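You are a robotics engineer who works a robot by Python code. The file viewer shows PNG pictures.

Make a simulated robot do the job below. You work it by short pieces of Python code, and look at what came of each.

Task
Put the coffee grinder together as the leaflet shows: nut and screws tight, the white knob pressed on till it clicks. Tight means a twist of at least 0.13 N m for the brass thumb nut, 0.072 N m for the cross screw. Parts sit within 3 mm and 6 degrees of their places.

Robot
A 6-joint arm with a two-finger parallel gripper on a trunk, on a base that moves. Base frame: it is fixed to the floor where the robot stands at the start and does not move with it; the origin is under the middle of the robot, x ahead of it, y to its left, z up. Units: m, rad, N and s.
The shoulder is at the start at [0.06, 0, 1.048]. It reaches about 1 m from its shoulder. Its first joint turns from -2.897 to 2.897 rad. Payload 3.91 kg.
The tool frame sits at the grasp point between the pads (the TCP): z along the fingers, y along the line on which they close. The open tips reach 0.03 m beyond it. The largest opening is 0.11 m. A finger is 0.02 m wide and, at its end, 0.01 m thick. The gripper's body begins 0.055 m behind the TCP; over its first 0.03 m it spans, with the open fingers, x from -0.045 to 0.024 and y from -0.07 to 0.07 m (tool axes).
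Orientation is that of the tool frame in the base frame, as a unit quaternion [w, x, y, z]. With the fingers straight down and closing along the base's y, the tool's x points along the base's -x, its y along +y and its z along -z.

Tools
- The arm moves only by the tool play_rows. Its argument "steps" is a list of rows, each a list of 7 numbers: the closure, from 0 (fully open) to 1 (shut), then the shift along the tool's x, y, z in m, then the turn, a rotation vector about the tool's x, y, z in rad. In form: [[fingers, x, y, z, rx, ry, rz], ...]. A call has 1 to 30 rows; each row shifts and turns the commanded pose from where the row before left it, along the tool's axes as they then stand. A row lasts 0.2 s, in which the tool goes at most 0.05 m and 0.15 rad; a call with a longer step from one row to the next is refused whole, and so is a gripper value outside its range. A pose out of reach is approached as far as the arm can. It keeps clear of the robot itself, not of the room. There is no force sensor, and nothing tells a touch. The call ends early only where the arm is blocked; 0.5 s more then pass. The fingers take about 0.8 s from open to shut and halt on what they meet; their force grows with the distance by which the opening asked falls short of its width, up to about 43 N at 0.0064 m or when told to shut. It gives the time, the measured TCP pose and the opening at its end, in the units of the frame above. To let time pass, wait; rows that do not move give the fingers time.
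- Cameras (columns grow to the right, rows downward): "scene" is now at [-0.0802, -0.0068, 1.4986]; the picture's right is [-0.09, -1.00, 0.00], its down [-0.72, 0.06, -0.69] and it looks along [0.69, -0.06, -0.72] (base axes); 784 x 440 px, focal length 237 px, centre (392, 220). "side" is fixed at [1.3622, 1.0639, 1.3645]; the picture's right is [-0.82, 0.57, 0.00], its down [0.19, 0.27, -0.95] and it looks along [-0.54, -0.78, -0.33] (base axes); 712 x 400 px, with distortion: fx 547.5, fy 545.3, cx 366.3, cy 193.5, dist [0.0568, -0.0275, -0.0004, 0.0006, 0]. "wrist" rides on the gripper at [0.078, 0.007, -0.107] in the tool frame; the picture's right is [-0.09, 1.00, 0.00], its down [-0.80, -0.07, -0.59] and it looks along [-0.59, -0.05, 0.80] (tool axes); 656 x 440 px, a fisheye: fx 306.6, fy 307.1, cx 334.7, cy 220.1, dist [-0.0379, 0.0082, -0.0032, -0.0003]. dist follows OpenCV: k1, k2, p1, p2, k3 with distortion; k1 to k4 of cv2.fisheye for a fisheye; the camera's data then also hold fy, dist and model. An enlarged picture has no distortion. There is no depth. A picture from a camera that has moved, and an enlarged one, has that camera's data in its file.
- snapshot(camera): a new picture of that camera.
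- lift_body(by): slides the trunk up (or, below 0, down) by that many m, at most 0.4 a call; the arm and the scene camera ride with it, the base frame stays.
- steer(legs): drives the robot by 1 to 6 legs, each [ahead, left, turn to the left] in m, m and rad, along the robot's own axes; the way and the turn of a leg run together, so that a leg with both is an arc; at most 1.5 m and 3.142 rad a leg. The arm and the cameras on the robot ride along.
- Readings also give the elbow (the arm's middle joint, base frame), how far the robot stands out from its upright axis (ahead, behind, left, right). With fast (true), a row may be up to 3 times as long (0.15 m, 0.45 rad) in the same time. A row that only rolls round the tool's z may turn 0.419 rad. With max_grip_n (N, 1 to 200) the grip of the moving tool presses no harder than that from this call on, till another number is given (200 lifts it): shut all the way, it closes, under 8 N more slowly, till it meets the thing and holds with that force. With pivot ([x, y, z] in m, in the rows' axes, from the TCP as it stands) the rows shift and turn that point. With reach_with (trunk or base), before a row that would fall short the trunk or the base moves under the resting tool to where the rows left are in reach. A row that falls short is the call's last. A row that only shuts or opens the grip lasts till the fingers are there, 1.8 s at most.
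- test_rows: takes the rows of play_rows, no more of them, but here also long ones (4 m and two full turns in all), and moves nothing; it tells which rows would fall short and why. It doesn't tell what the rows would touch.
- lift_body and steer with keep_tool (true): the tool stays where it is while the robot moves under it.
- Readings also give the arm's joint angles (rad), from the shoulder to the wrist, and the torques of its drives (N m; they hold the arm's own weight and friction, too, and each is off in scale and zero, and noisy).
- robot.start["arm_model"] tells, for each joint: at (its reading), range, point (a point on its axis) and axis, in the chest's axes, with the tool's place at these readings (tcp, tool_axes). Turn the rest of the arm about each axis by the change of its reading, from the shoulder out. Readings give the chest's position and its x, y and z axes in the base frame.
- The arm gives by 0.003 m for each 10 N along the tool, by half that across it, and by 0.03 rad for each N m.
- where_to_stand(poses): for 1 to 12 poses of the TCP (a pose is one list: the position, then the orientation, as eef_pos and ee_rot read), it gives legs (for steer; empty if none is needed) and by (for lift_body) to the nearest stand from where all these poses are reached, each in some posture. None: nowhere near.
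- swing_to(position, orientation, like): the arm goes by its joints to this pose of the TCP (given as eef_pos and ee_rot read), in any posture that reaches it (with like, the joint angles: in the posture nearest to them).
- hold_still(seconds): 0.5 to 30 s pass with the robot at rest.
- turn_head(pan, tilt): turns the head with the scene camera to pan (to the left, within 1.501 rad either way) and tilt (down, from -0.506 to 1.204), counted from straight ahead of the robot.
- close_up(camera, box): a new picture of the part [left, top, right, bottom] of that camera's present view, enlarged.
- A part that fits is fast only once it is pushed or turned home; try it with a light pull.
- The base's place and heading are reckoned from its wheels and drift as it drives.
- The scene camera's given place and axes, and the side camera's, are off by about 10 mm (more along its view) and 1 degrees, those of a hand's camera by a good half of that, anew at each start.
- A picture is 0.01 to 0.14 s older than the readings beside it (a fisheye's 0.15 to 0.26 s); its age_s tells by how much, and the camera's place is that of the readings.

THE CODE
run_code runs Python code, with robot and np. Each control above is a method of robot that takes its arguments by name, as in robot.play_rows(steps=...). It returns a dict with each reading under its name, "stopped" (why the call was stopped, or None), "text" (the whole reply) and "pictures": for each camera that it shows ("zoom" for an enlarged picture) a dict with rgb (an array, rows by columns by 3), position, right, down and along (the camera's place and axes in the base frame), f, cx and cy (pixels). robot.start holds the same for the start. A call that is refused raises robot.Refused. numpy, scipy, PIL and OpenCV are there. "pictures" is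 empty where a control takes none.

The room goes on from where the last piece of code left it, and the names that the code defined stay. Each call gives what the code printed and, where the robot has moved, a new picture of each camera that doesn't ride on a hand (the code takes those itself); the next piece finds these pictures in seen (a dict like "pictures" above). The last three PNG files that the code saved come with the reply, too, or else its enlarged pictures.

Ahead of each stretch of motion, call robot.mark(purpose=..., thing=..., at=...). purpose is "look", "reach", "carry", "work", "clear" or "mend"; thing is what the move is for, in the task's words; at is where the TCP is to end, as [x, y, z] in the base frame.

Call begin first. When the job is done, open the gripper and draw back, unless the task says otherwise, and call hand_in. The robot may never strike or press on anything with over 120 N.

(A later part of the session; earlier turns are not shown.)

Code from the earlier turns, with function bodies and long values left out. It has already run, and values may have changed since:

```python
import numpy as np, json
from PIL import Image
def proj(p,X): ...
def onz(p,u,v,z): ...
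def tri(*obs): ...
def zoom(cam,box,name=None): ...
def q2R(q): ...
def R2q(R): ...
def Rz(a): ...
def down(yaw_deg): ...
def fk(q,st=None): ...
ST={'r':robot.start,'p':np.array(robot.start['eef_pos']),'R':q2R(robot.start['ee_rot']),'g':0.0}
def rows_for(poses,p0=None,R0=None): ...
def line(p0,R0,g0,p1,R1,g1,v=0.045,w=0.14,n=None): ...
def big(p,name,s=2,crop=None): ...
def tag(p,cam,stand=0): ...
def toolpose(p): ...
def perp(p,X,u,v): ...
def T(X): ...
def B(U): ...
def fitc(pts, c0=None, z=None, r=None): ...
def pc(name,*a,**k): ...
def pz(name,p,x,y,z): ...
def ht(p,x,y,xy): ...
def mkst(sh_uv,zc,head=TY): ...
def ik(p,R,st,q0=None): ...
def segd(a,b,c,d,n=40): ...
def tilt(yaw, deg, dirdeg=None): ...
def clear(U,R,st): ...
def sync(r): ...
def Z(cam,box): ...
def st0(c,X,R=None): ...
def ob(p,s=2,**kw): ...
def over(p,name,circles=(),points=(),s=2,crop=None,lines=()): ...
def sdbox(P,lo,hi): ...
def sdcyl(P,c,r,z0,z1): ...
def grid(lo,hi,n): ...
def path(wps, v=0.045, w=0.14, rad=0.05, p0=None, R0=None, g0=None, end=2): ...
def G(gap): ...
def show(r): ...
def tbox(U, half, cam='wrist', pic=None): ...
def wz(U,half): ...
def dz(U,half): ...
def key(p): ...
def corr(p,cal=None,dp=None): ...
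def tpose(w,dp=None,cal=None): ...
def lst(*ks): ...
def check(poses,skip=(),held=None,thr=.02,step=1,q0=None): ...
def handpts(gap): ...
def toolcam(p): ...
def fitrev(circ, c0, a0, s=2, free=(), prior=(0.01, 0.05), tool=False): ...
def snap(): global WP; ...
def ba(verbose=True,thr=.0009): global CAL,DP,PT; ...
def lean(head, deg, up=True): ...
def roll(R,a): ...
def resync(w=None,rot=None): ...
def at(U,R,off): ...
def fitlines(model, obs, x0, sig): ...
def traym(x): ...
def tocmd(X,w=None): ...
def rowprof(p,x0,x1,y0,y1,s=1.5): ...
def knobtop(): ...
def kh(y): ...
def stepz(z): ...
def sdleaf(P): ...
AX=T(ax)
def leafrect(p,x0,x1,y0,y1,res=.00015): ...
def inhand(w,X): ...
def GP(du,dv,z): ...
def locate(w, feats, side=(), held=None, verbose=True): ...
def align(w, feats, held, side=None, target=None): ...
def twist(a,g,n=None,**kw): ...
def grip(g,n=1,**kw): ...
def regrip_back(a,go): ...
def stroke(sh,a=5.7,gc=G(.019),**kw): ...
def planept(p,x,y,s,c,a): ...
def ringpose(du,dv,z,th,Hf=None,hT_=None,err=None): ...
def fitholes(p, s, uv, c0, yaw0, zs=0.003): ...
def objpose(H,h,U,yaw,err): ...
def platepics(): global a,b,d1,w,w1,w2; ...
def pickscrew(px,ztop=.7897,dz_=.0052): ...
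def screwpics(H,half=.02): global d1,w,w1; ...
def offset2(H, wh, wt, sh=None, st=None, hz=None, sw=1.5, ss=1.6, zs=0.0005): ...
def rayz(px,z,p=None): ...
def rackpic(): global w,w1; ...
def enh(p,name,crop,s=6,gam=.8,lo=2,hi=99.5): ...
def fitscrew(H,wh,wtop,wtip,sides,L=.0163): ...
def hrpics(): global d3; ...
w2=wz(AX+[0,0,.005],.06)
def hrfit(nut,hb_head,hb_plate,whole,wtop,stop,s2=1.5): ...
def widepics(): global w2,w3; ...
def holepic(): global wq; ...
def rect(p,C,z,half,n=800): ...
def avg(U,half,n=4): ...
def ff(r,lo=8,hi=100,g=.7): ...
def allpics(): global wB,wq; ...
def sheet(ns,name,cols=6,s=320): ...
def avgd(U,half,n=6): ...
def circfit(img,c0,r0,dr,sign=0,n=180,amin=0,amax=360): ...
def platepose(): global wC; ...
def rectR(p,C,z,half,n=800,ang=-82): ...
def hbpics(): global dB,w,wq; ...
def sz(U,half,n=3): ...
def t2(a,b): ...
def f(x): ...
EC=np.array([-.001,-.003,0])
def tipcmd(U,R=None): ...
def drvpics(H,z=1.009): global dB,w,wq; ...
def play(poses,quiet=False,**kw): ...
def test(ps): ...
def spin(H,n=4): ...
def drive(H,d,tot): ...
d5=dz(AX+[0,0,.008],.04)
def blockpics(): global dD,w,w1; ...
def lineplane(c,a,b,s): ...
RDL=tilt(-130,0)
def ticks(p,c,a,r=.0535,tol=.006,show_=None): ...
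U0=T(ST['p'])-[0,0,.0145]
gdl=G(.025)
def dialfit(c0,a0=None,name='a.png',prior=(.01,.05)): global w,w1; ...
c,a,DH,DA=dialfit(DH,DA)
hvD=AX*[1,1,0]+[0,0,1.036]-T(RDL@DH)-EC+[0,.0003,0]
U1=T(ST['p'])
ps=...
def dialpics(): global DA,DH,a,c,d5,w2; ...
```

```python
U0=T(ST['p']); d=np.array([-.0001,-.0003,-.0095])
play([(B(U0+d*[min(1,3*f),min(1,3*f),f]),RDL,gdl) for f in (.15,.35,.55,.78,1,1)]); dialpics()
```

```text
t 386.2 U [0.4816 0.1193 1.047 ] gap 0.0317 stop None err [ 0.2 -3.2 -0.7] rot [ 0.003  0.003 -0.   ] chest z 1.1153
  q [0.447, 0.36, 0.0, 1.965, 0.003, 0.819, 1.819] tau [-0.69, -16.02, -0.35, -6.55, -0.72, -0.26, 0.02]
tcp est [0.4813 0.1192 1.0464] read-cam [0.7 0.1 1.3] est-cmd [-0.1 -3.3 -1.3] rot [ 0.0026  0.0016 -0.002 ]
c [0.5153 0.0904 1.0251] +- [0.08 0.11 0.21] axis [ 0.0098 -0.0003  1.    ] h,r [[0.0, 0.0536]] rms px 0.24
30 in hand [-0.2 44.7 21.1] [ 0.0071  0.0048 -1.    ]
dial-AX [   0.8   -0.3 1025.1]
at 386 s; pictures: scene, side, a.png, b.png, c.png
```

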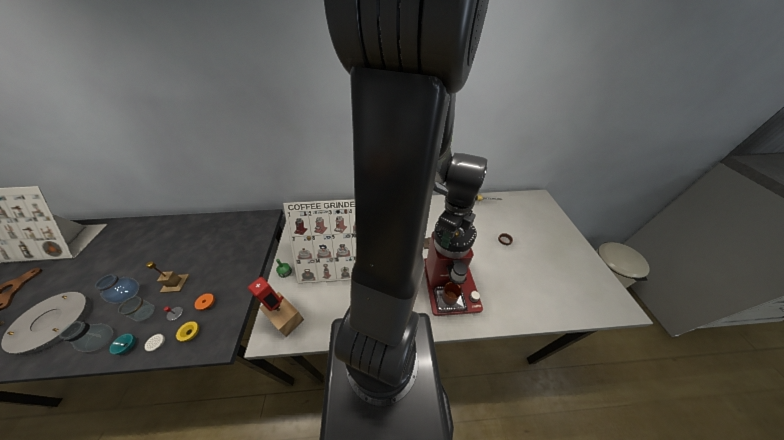

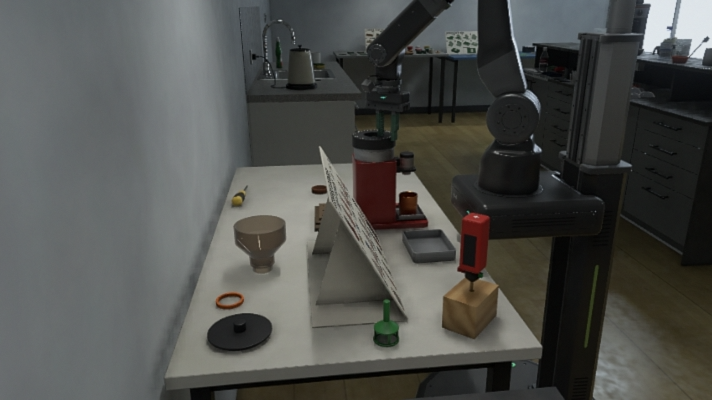

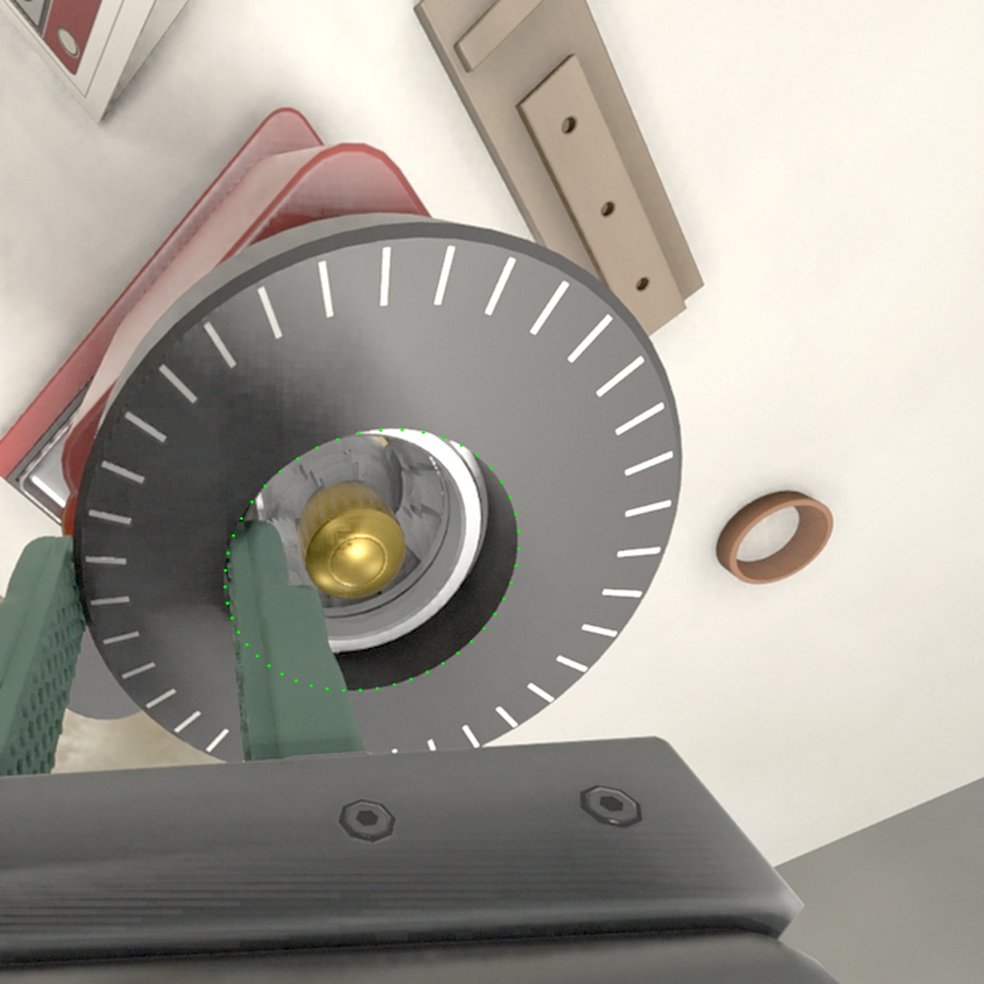

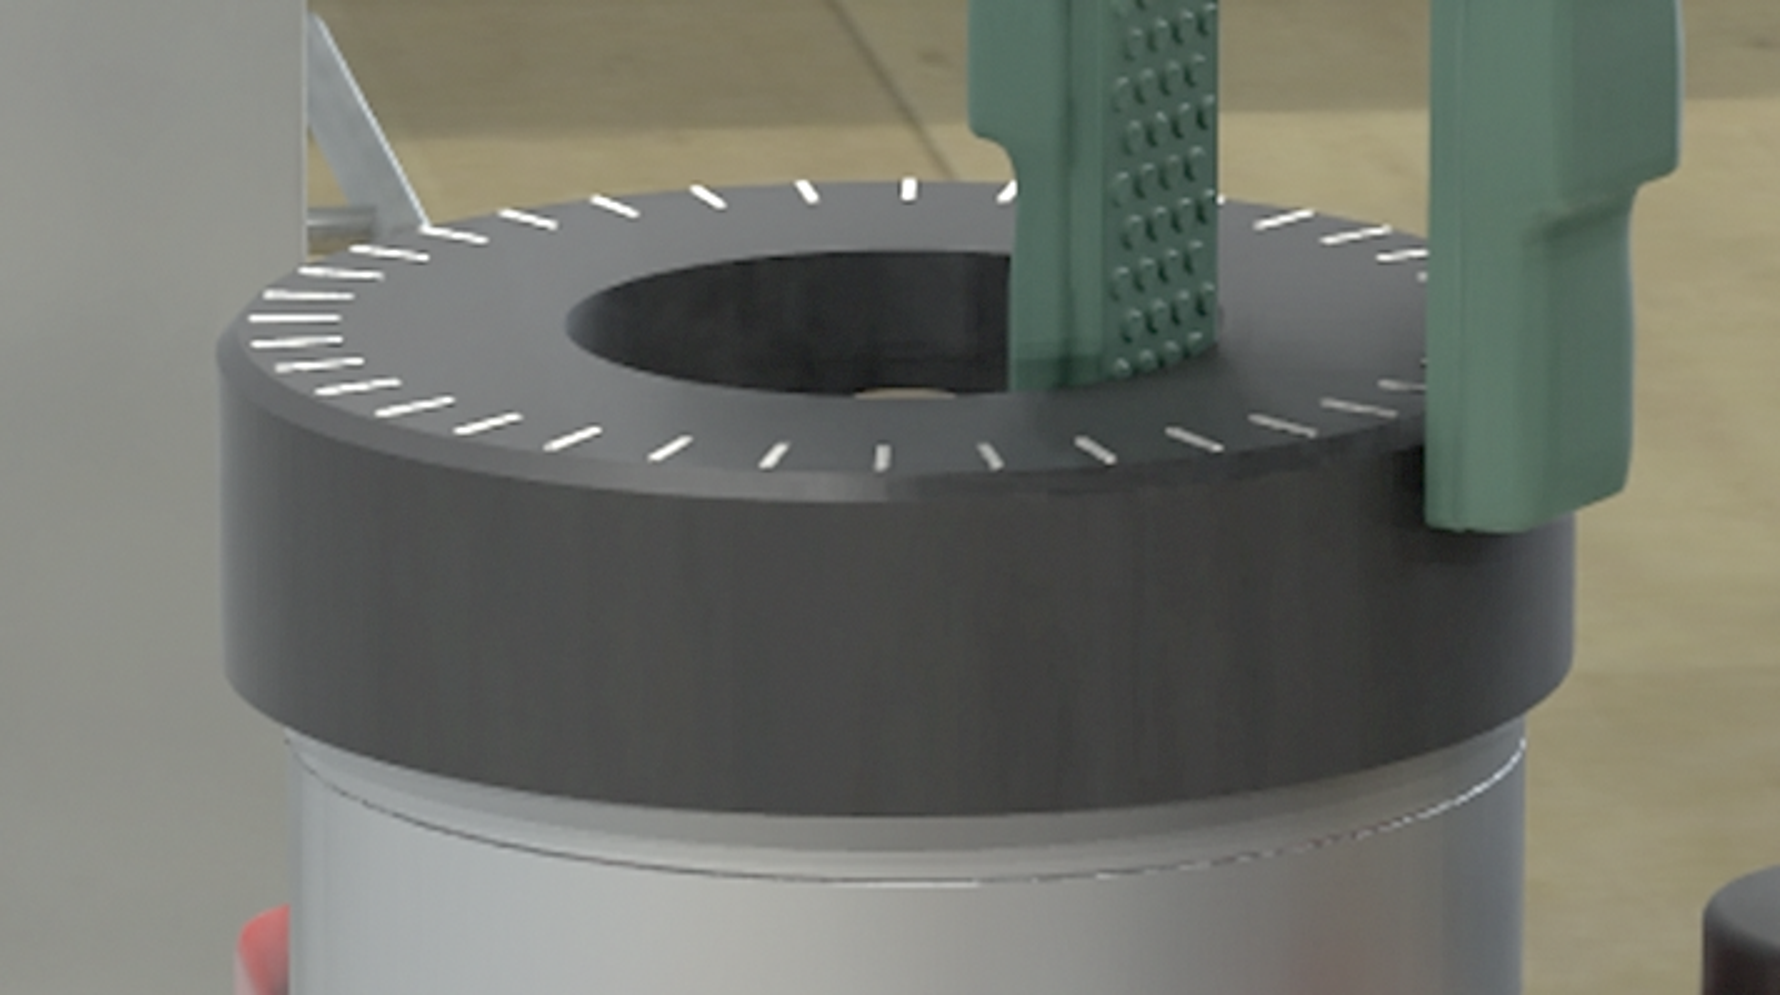

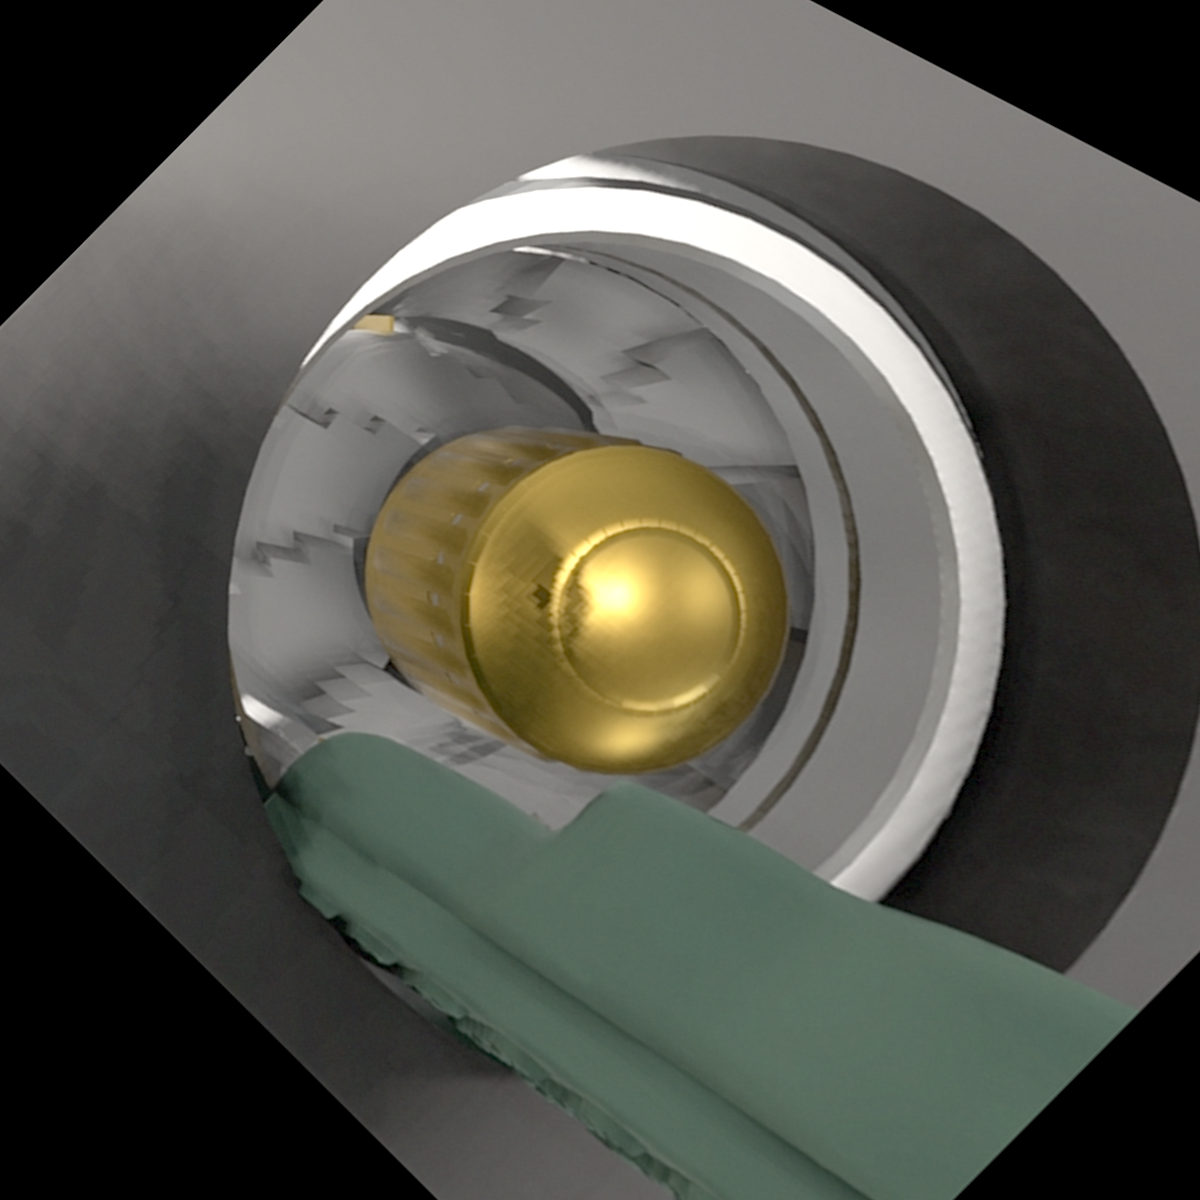

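```python
print(T(ST['p']), ST['g'])
```

```text
[0.4814 0.1225 1.0477] 0.7727272727272727
at 386 s; pictures: none, as the robot has not moved
```

```python
dialpics()
```

```text
tcp est [0.4813 0.1192 1.0464] read-cam [0.7 0.1 1.3] est-cmd [-0.1 -3.3 -1.3] rot [ 0.0026  0.0016 -0.002 ]
c [0.5153 0.0904 1.0251] +- [0.08 0.11 0.21] axis [ 0.0098 -0.0006  1.    ] h,r [[0.0, 0.0536]] rms px 0.24
30 in hand [-0.1 44.6 21.1] [ 0.0068  0.0051 -1.    ]
dial-AX [   0.8   -0.3 1025.1]
at 386 s; pictures: a.png, b.png, c.png
```

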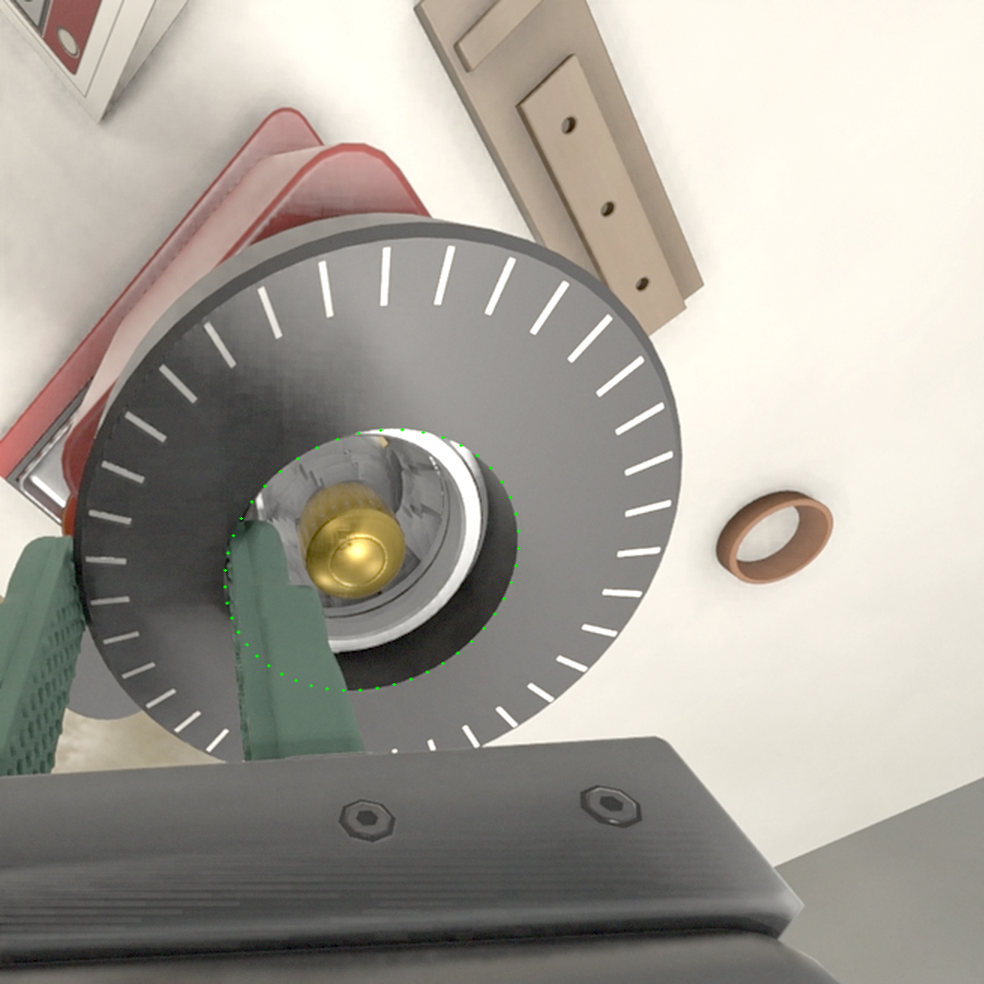

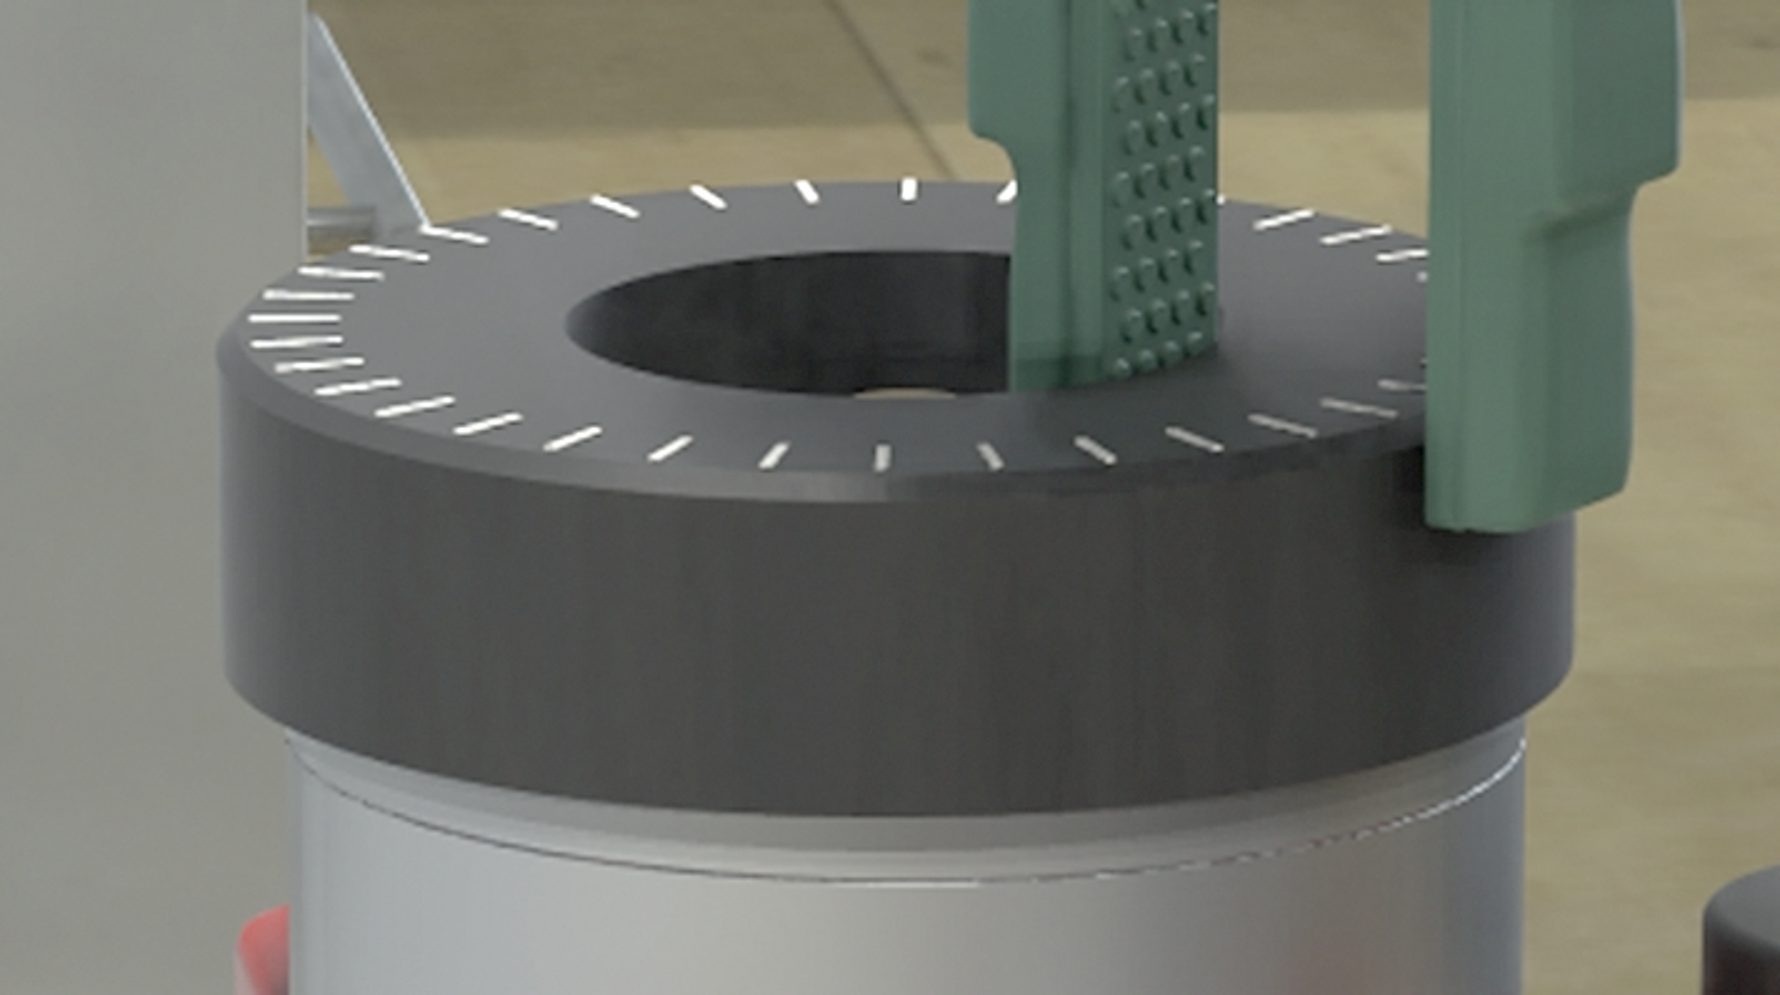

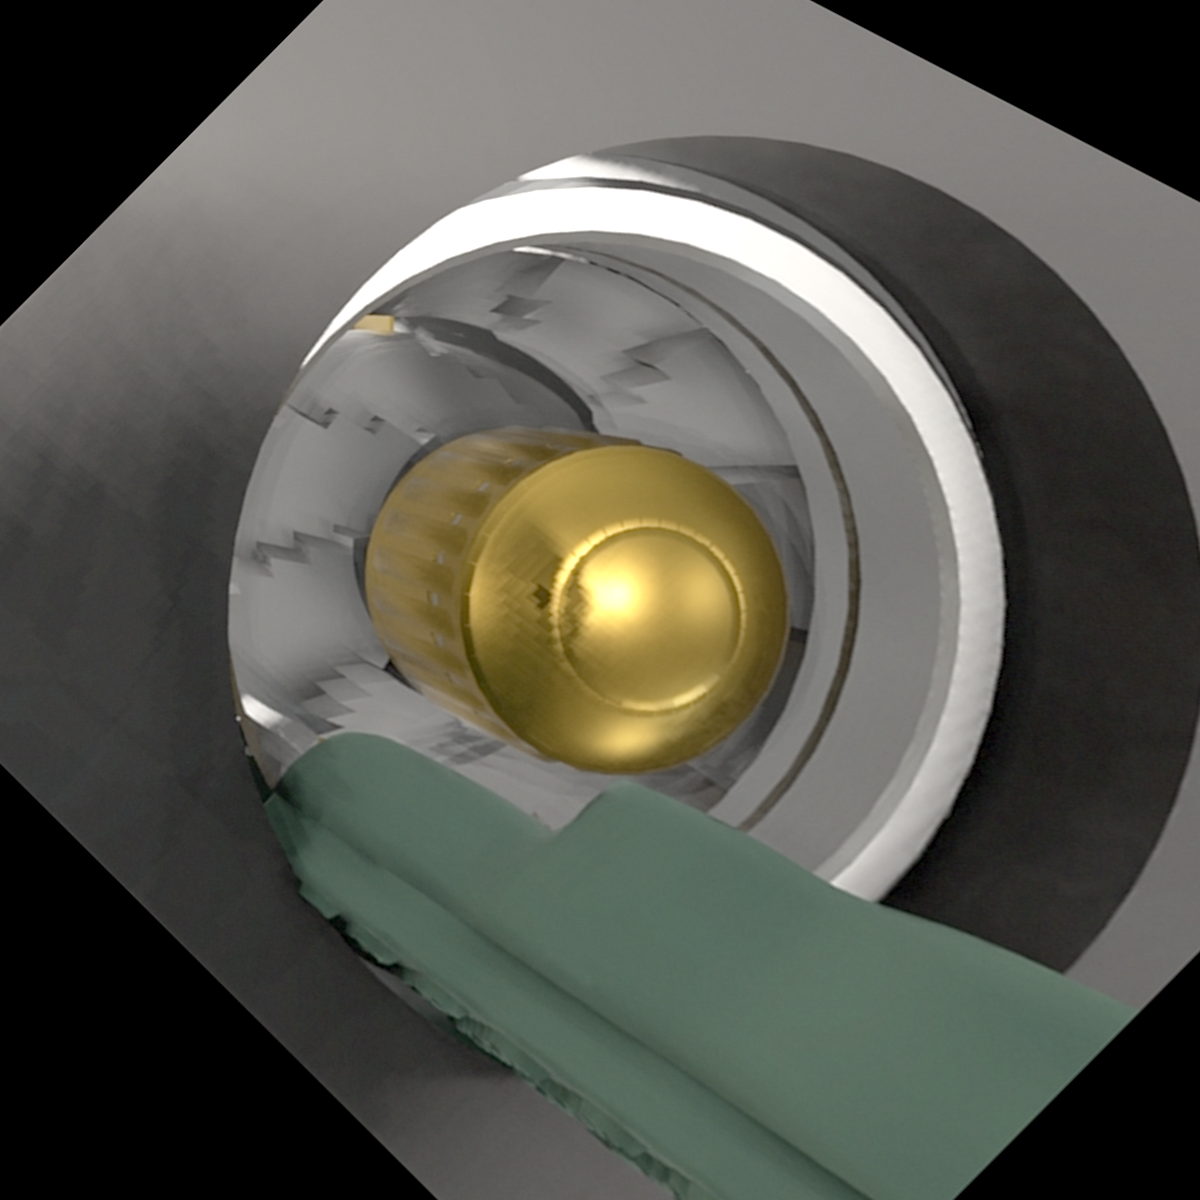

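```python
U0=T(ST['p']); U1=U0+[-.0005,.0001,-.0065]
robot.mark(purpose='carry',thing='black dial ring',at=B(U1).tolist())
ps=[(B(U0+(U1-U0)*np.array([min(1,f*2),min(1,f*2),f])),RDL,gdl) for f in (.25,.5,.75,1,1,1)]
r=play(ps); dialpics()
```

```text
t 387.4 U [0.4811 0.1198 1.0408] gap 0.0317 stop None err [ 0.2 -2.8 -0.4] rot [ 0.006 -0.001  0.004] chest z 1.1154
  q [0.45, 0.372, 0.0, 1.974, 0.003, 0.798, 1.813] tau [-0.14, -15.44, -0.22, -5.55, -0.81, -0.23, 0.04]
tcp est [0.4808 0.1199 1.0407] read-cam [ 0.8 -0.2  0.1] est-cmd [-0.2 -2.7 -0.4] rot [ 0.0017 -0.0025  0.0025]
c [0.515  0.0912 1.0196] +- [0.08 0.11 0.21] axis [0.0058 0.001  1.    ] h,r [[0.0, 0.0536]] rms px 0.22
30 in hand [-0.2 44.6 21.2] [ 0.0074  0.0047 -1.    ]
dial-AX [   0.4    0.5 1019.6]
at 387 s; pictures: scene, side, a.png, b.png, c.png
```

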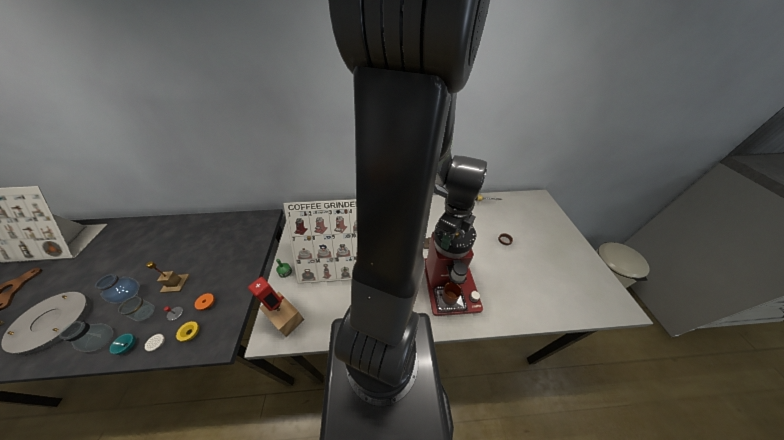

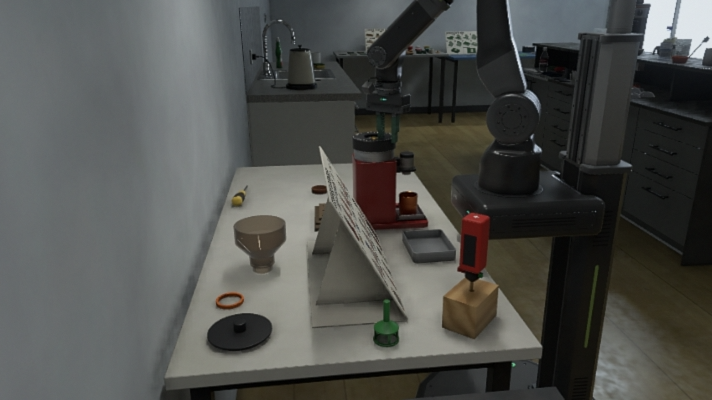

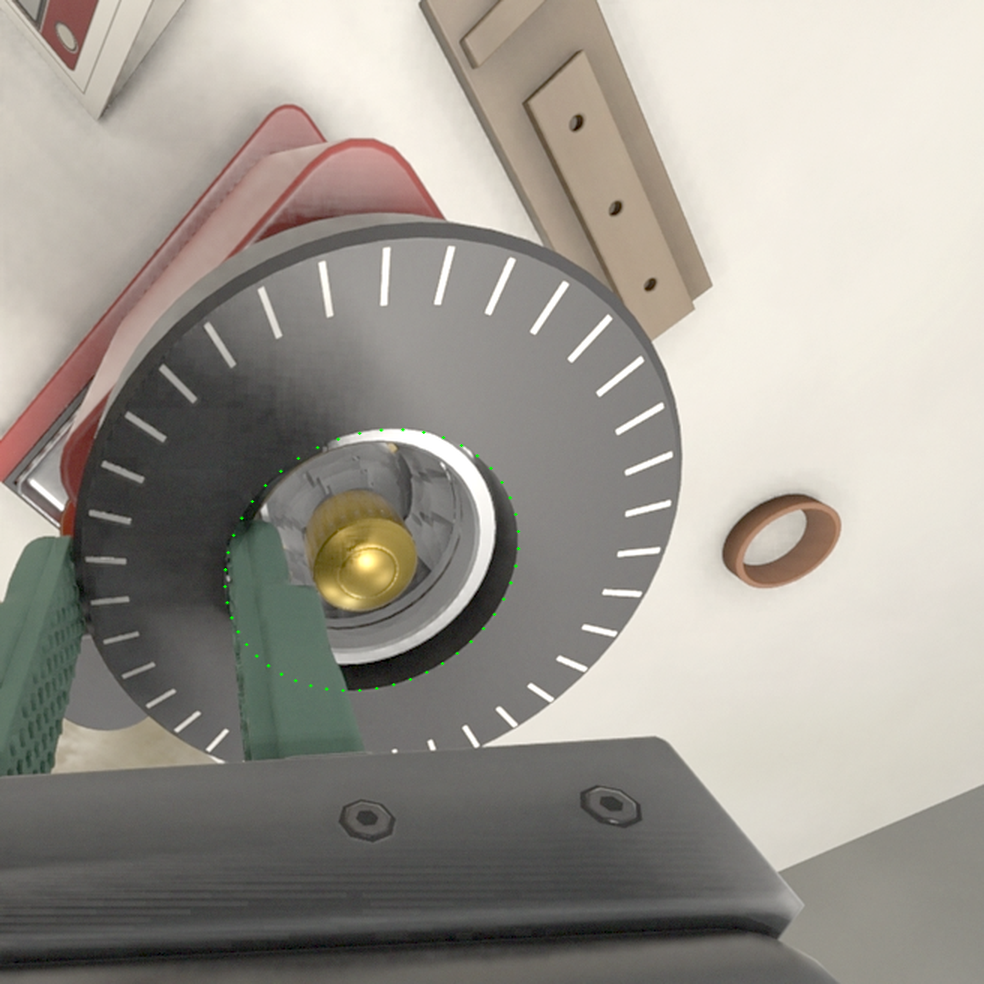

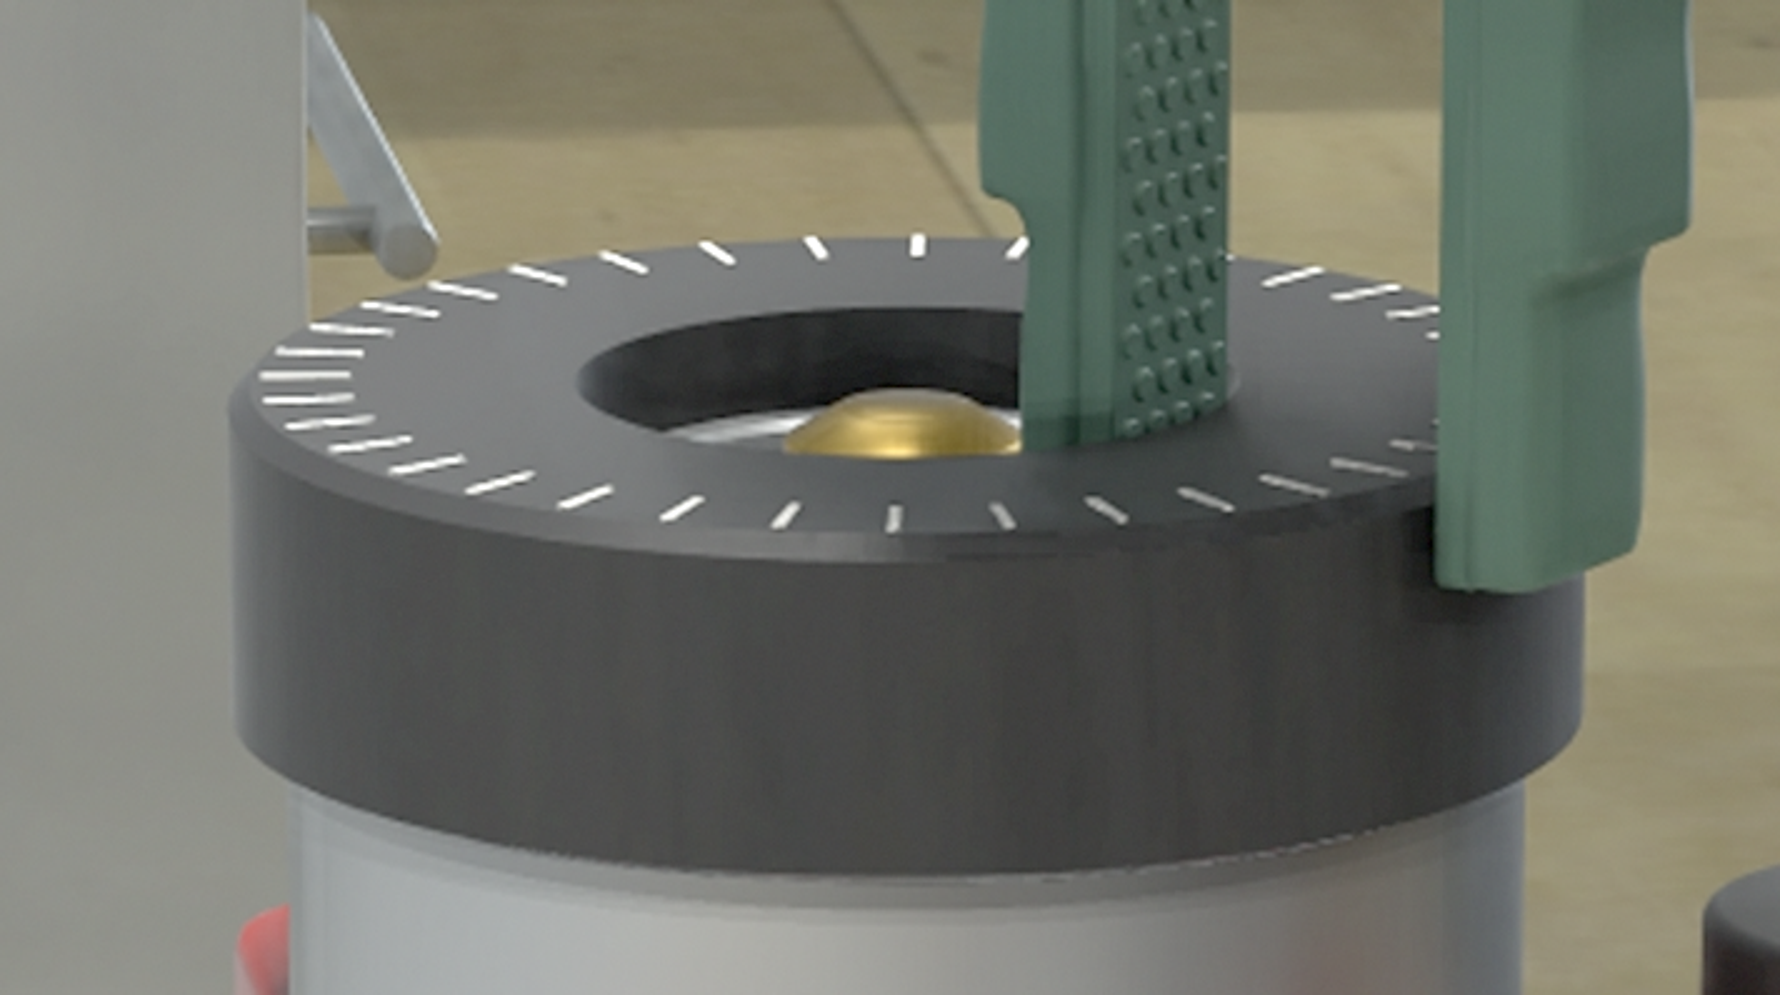

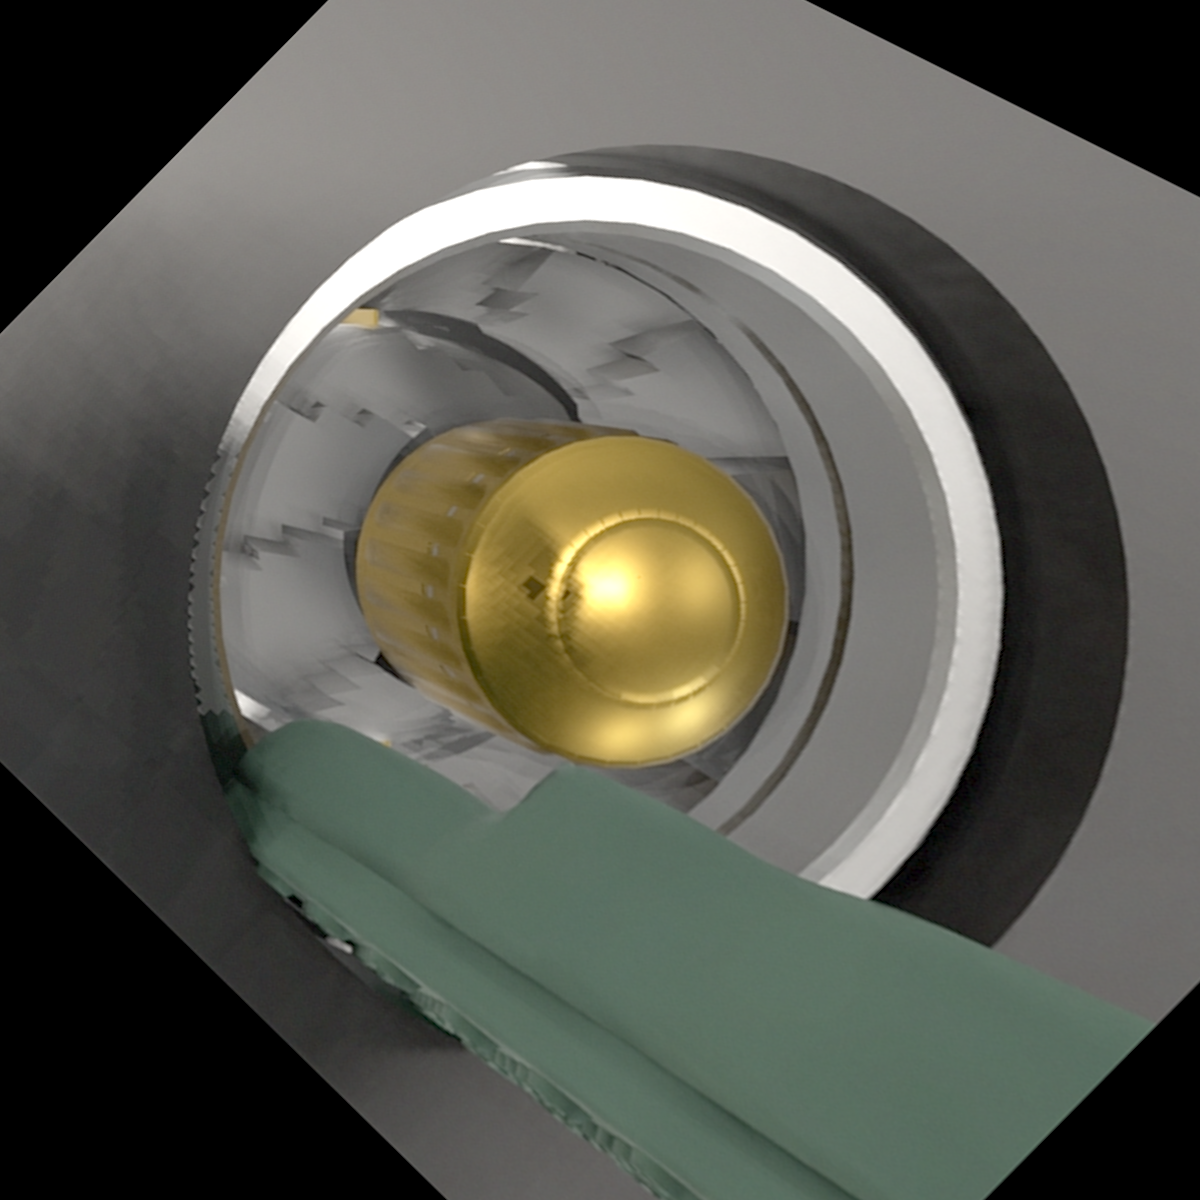

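```python
U0=T(ST['p']); U1=U0+[0,0,-.001]
robot.mark(purpose='clear',thing='black dial ring',at=B(U1).tolist())
ps=[(B(U1),RDL,gdl),(B(U1),RDL,G(.0375)),(B(U1),RDL,G(.0375)),(B(U1),RDL,G(.0375))]
r=play(ps); DH0,DA0=DH.copy(),DA.copy(); dialpics()
```

```text
t 388.5 U [0.4799 0.1189 1.0407] gap 0.037 stop None err [-1.  -3.6  0.5] rot [ 0.001 -0.007  0.004] chest z 1.1153
  q [0.449, 0.37, 0.0, 1.976, 0.003, 0.792, 1.813] tau [0.15, -12.19, -0.43, -5.66, -0.82, -0.5, -0.02]
tcp est [0.4795 0.1194 1.0402] read-cam [ 0.9 -1.   0.9] est-cmd [-1.5 -3.1  0.1] rot [-0.     -0.0042  0.0016]
c [0.5139 0.0902 1.0188] +- [0.08 0.11 0.21] axis [0.0079 0.0123 0.9999] h,r [[0.0, 0.0536]] rms px 1.29
31 in hand [-0.4 45.1 21.6] [ 0.0172  0.0014 -0.9999]
dial-AX [  -0.7   -0.4 1018.8]
at 389 s; pictures: scene, side, a.png, b.png, c.png
```

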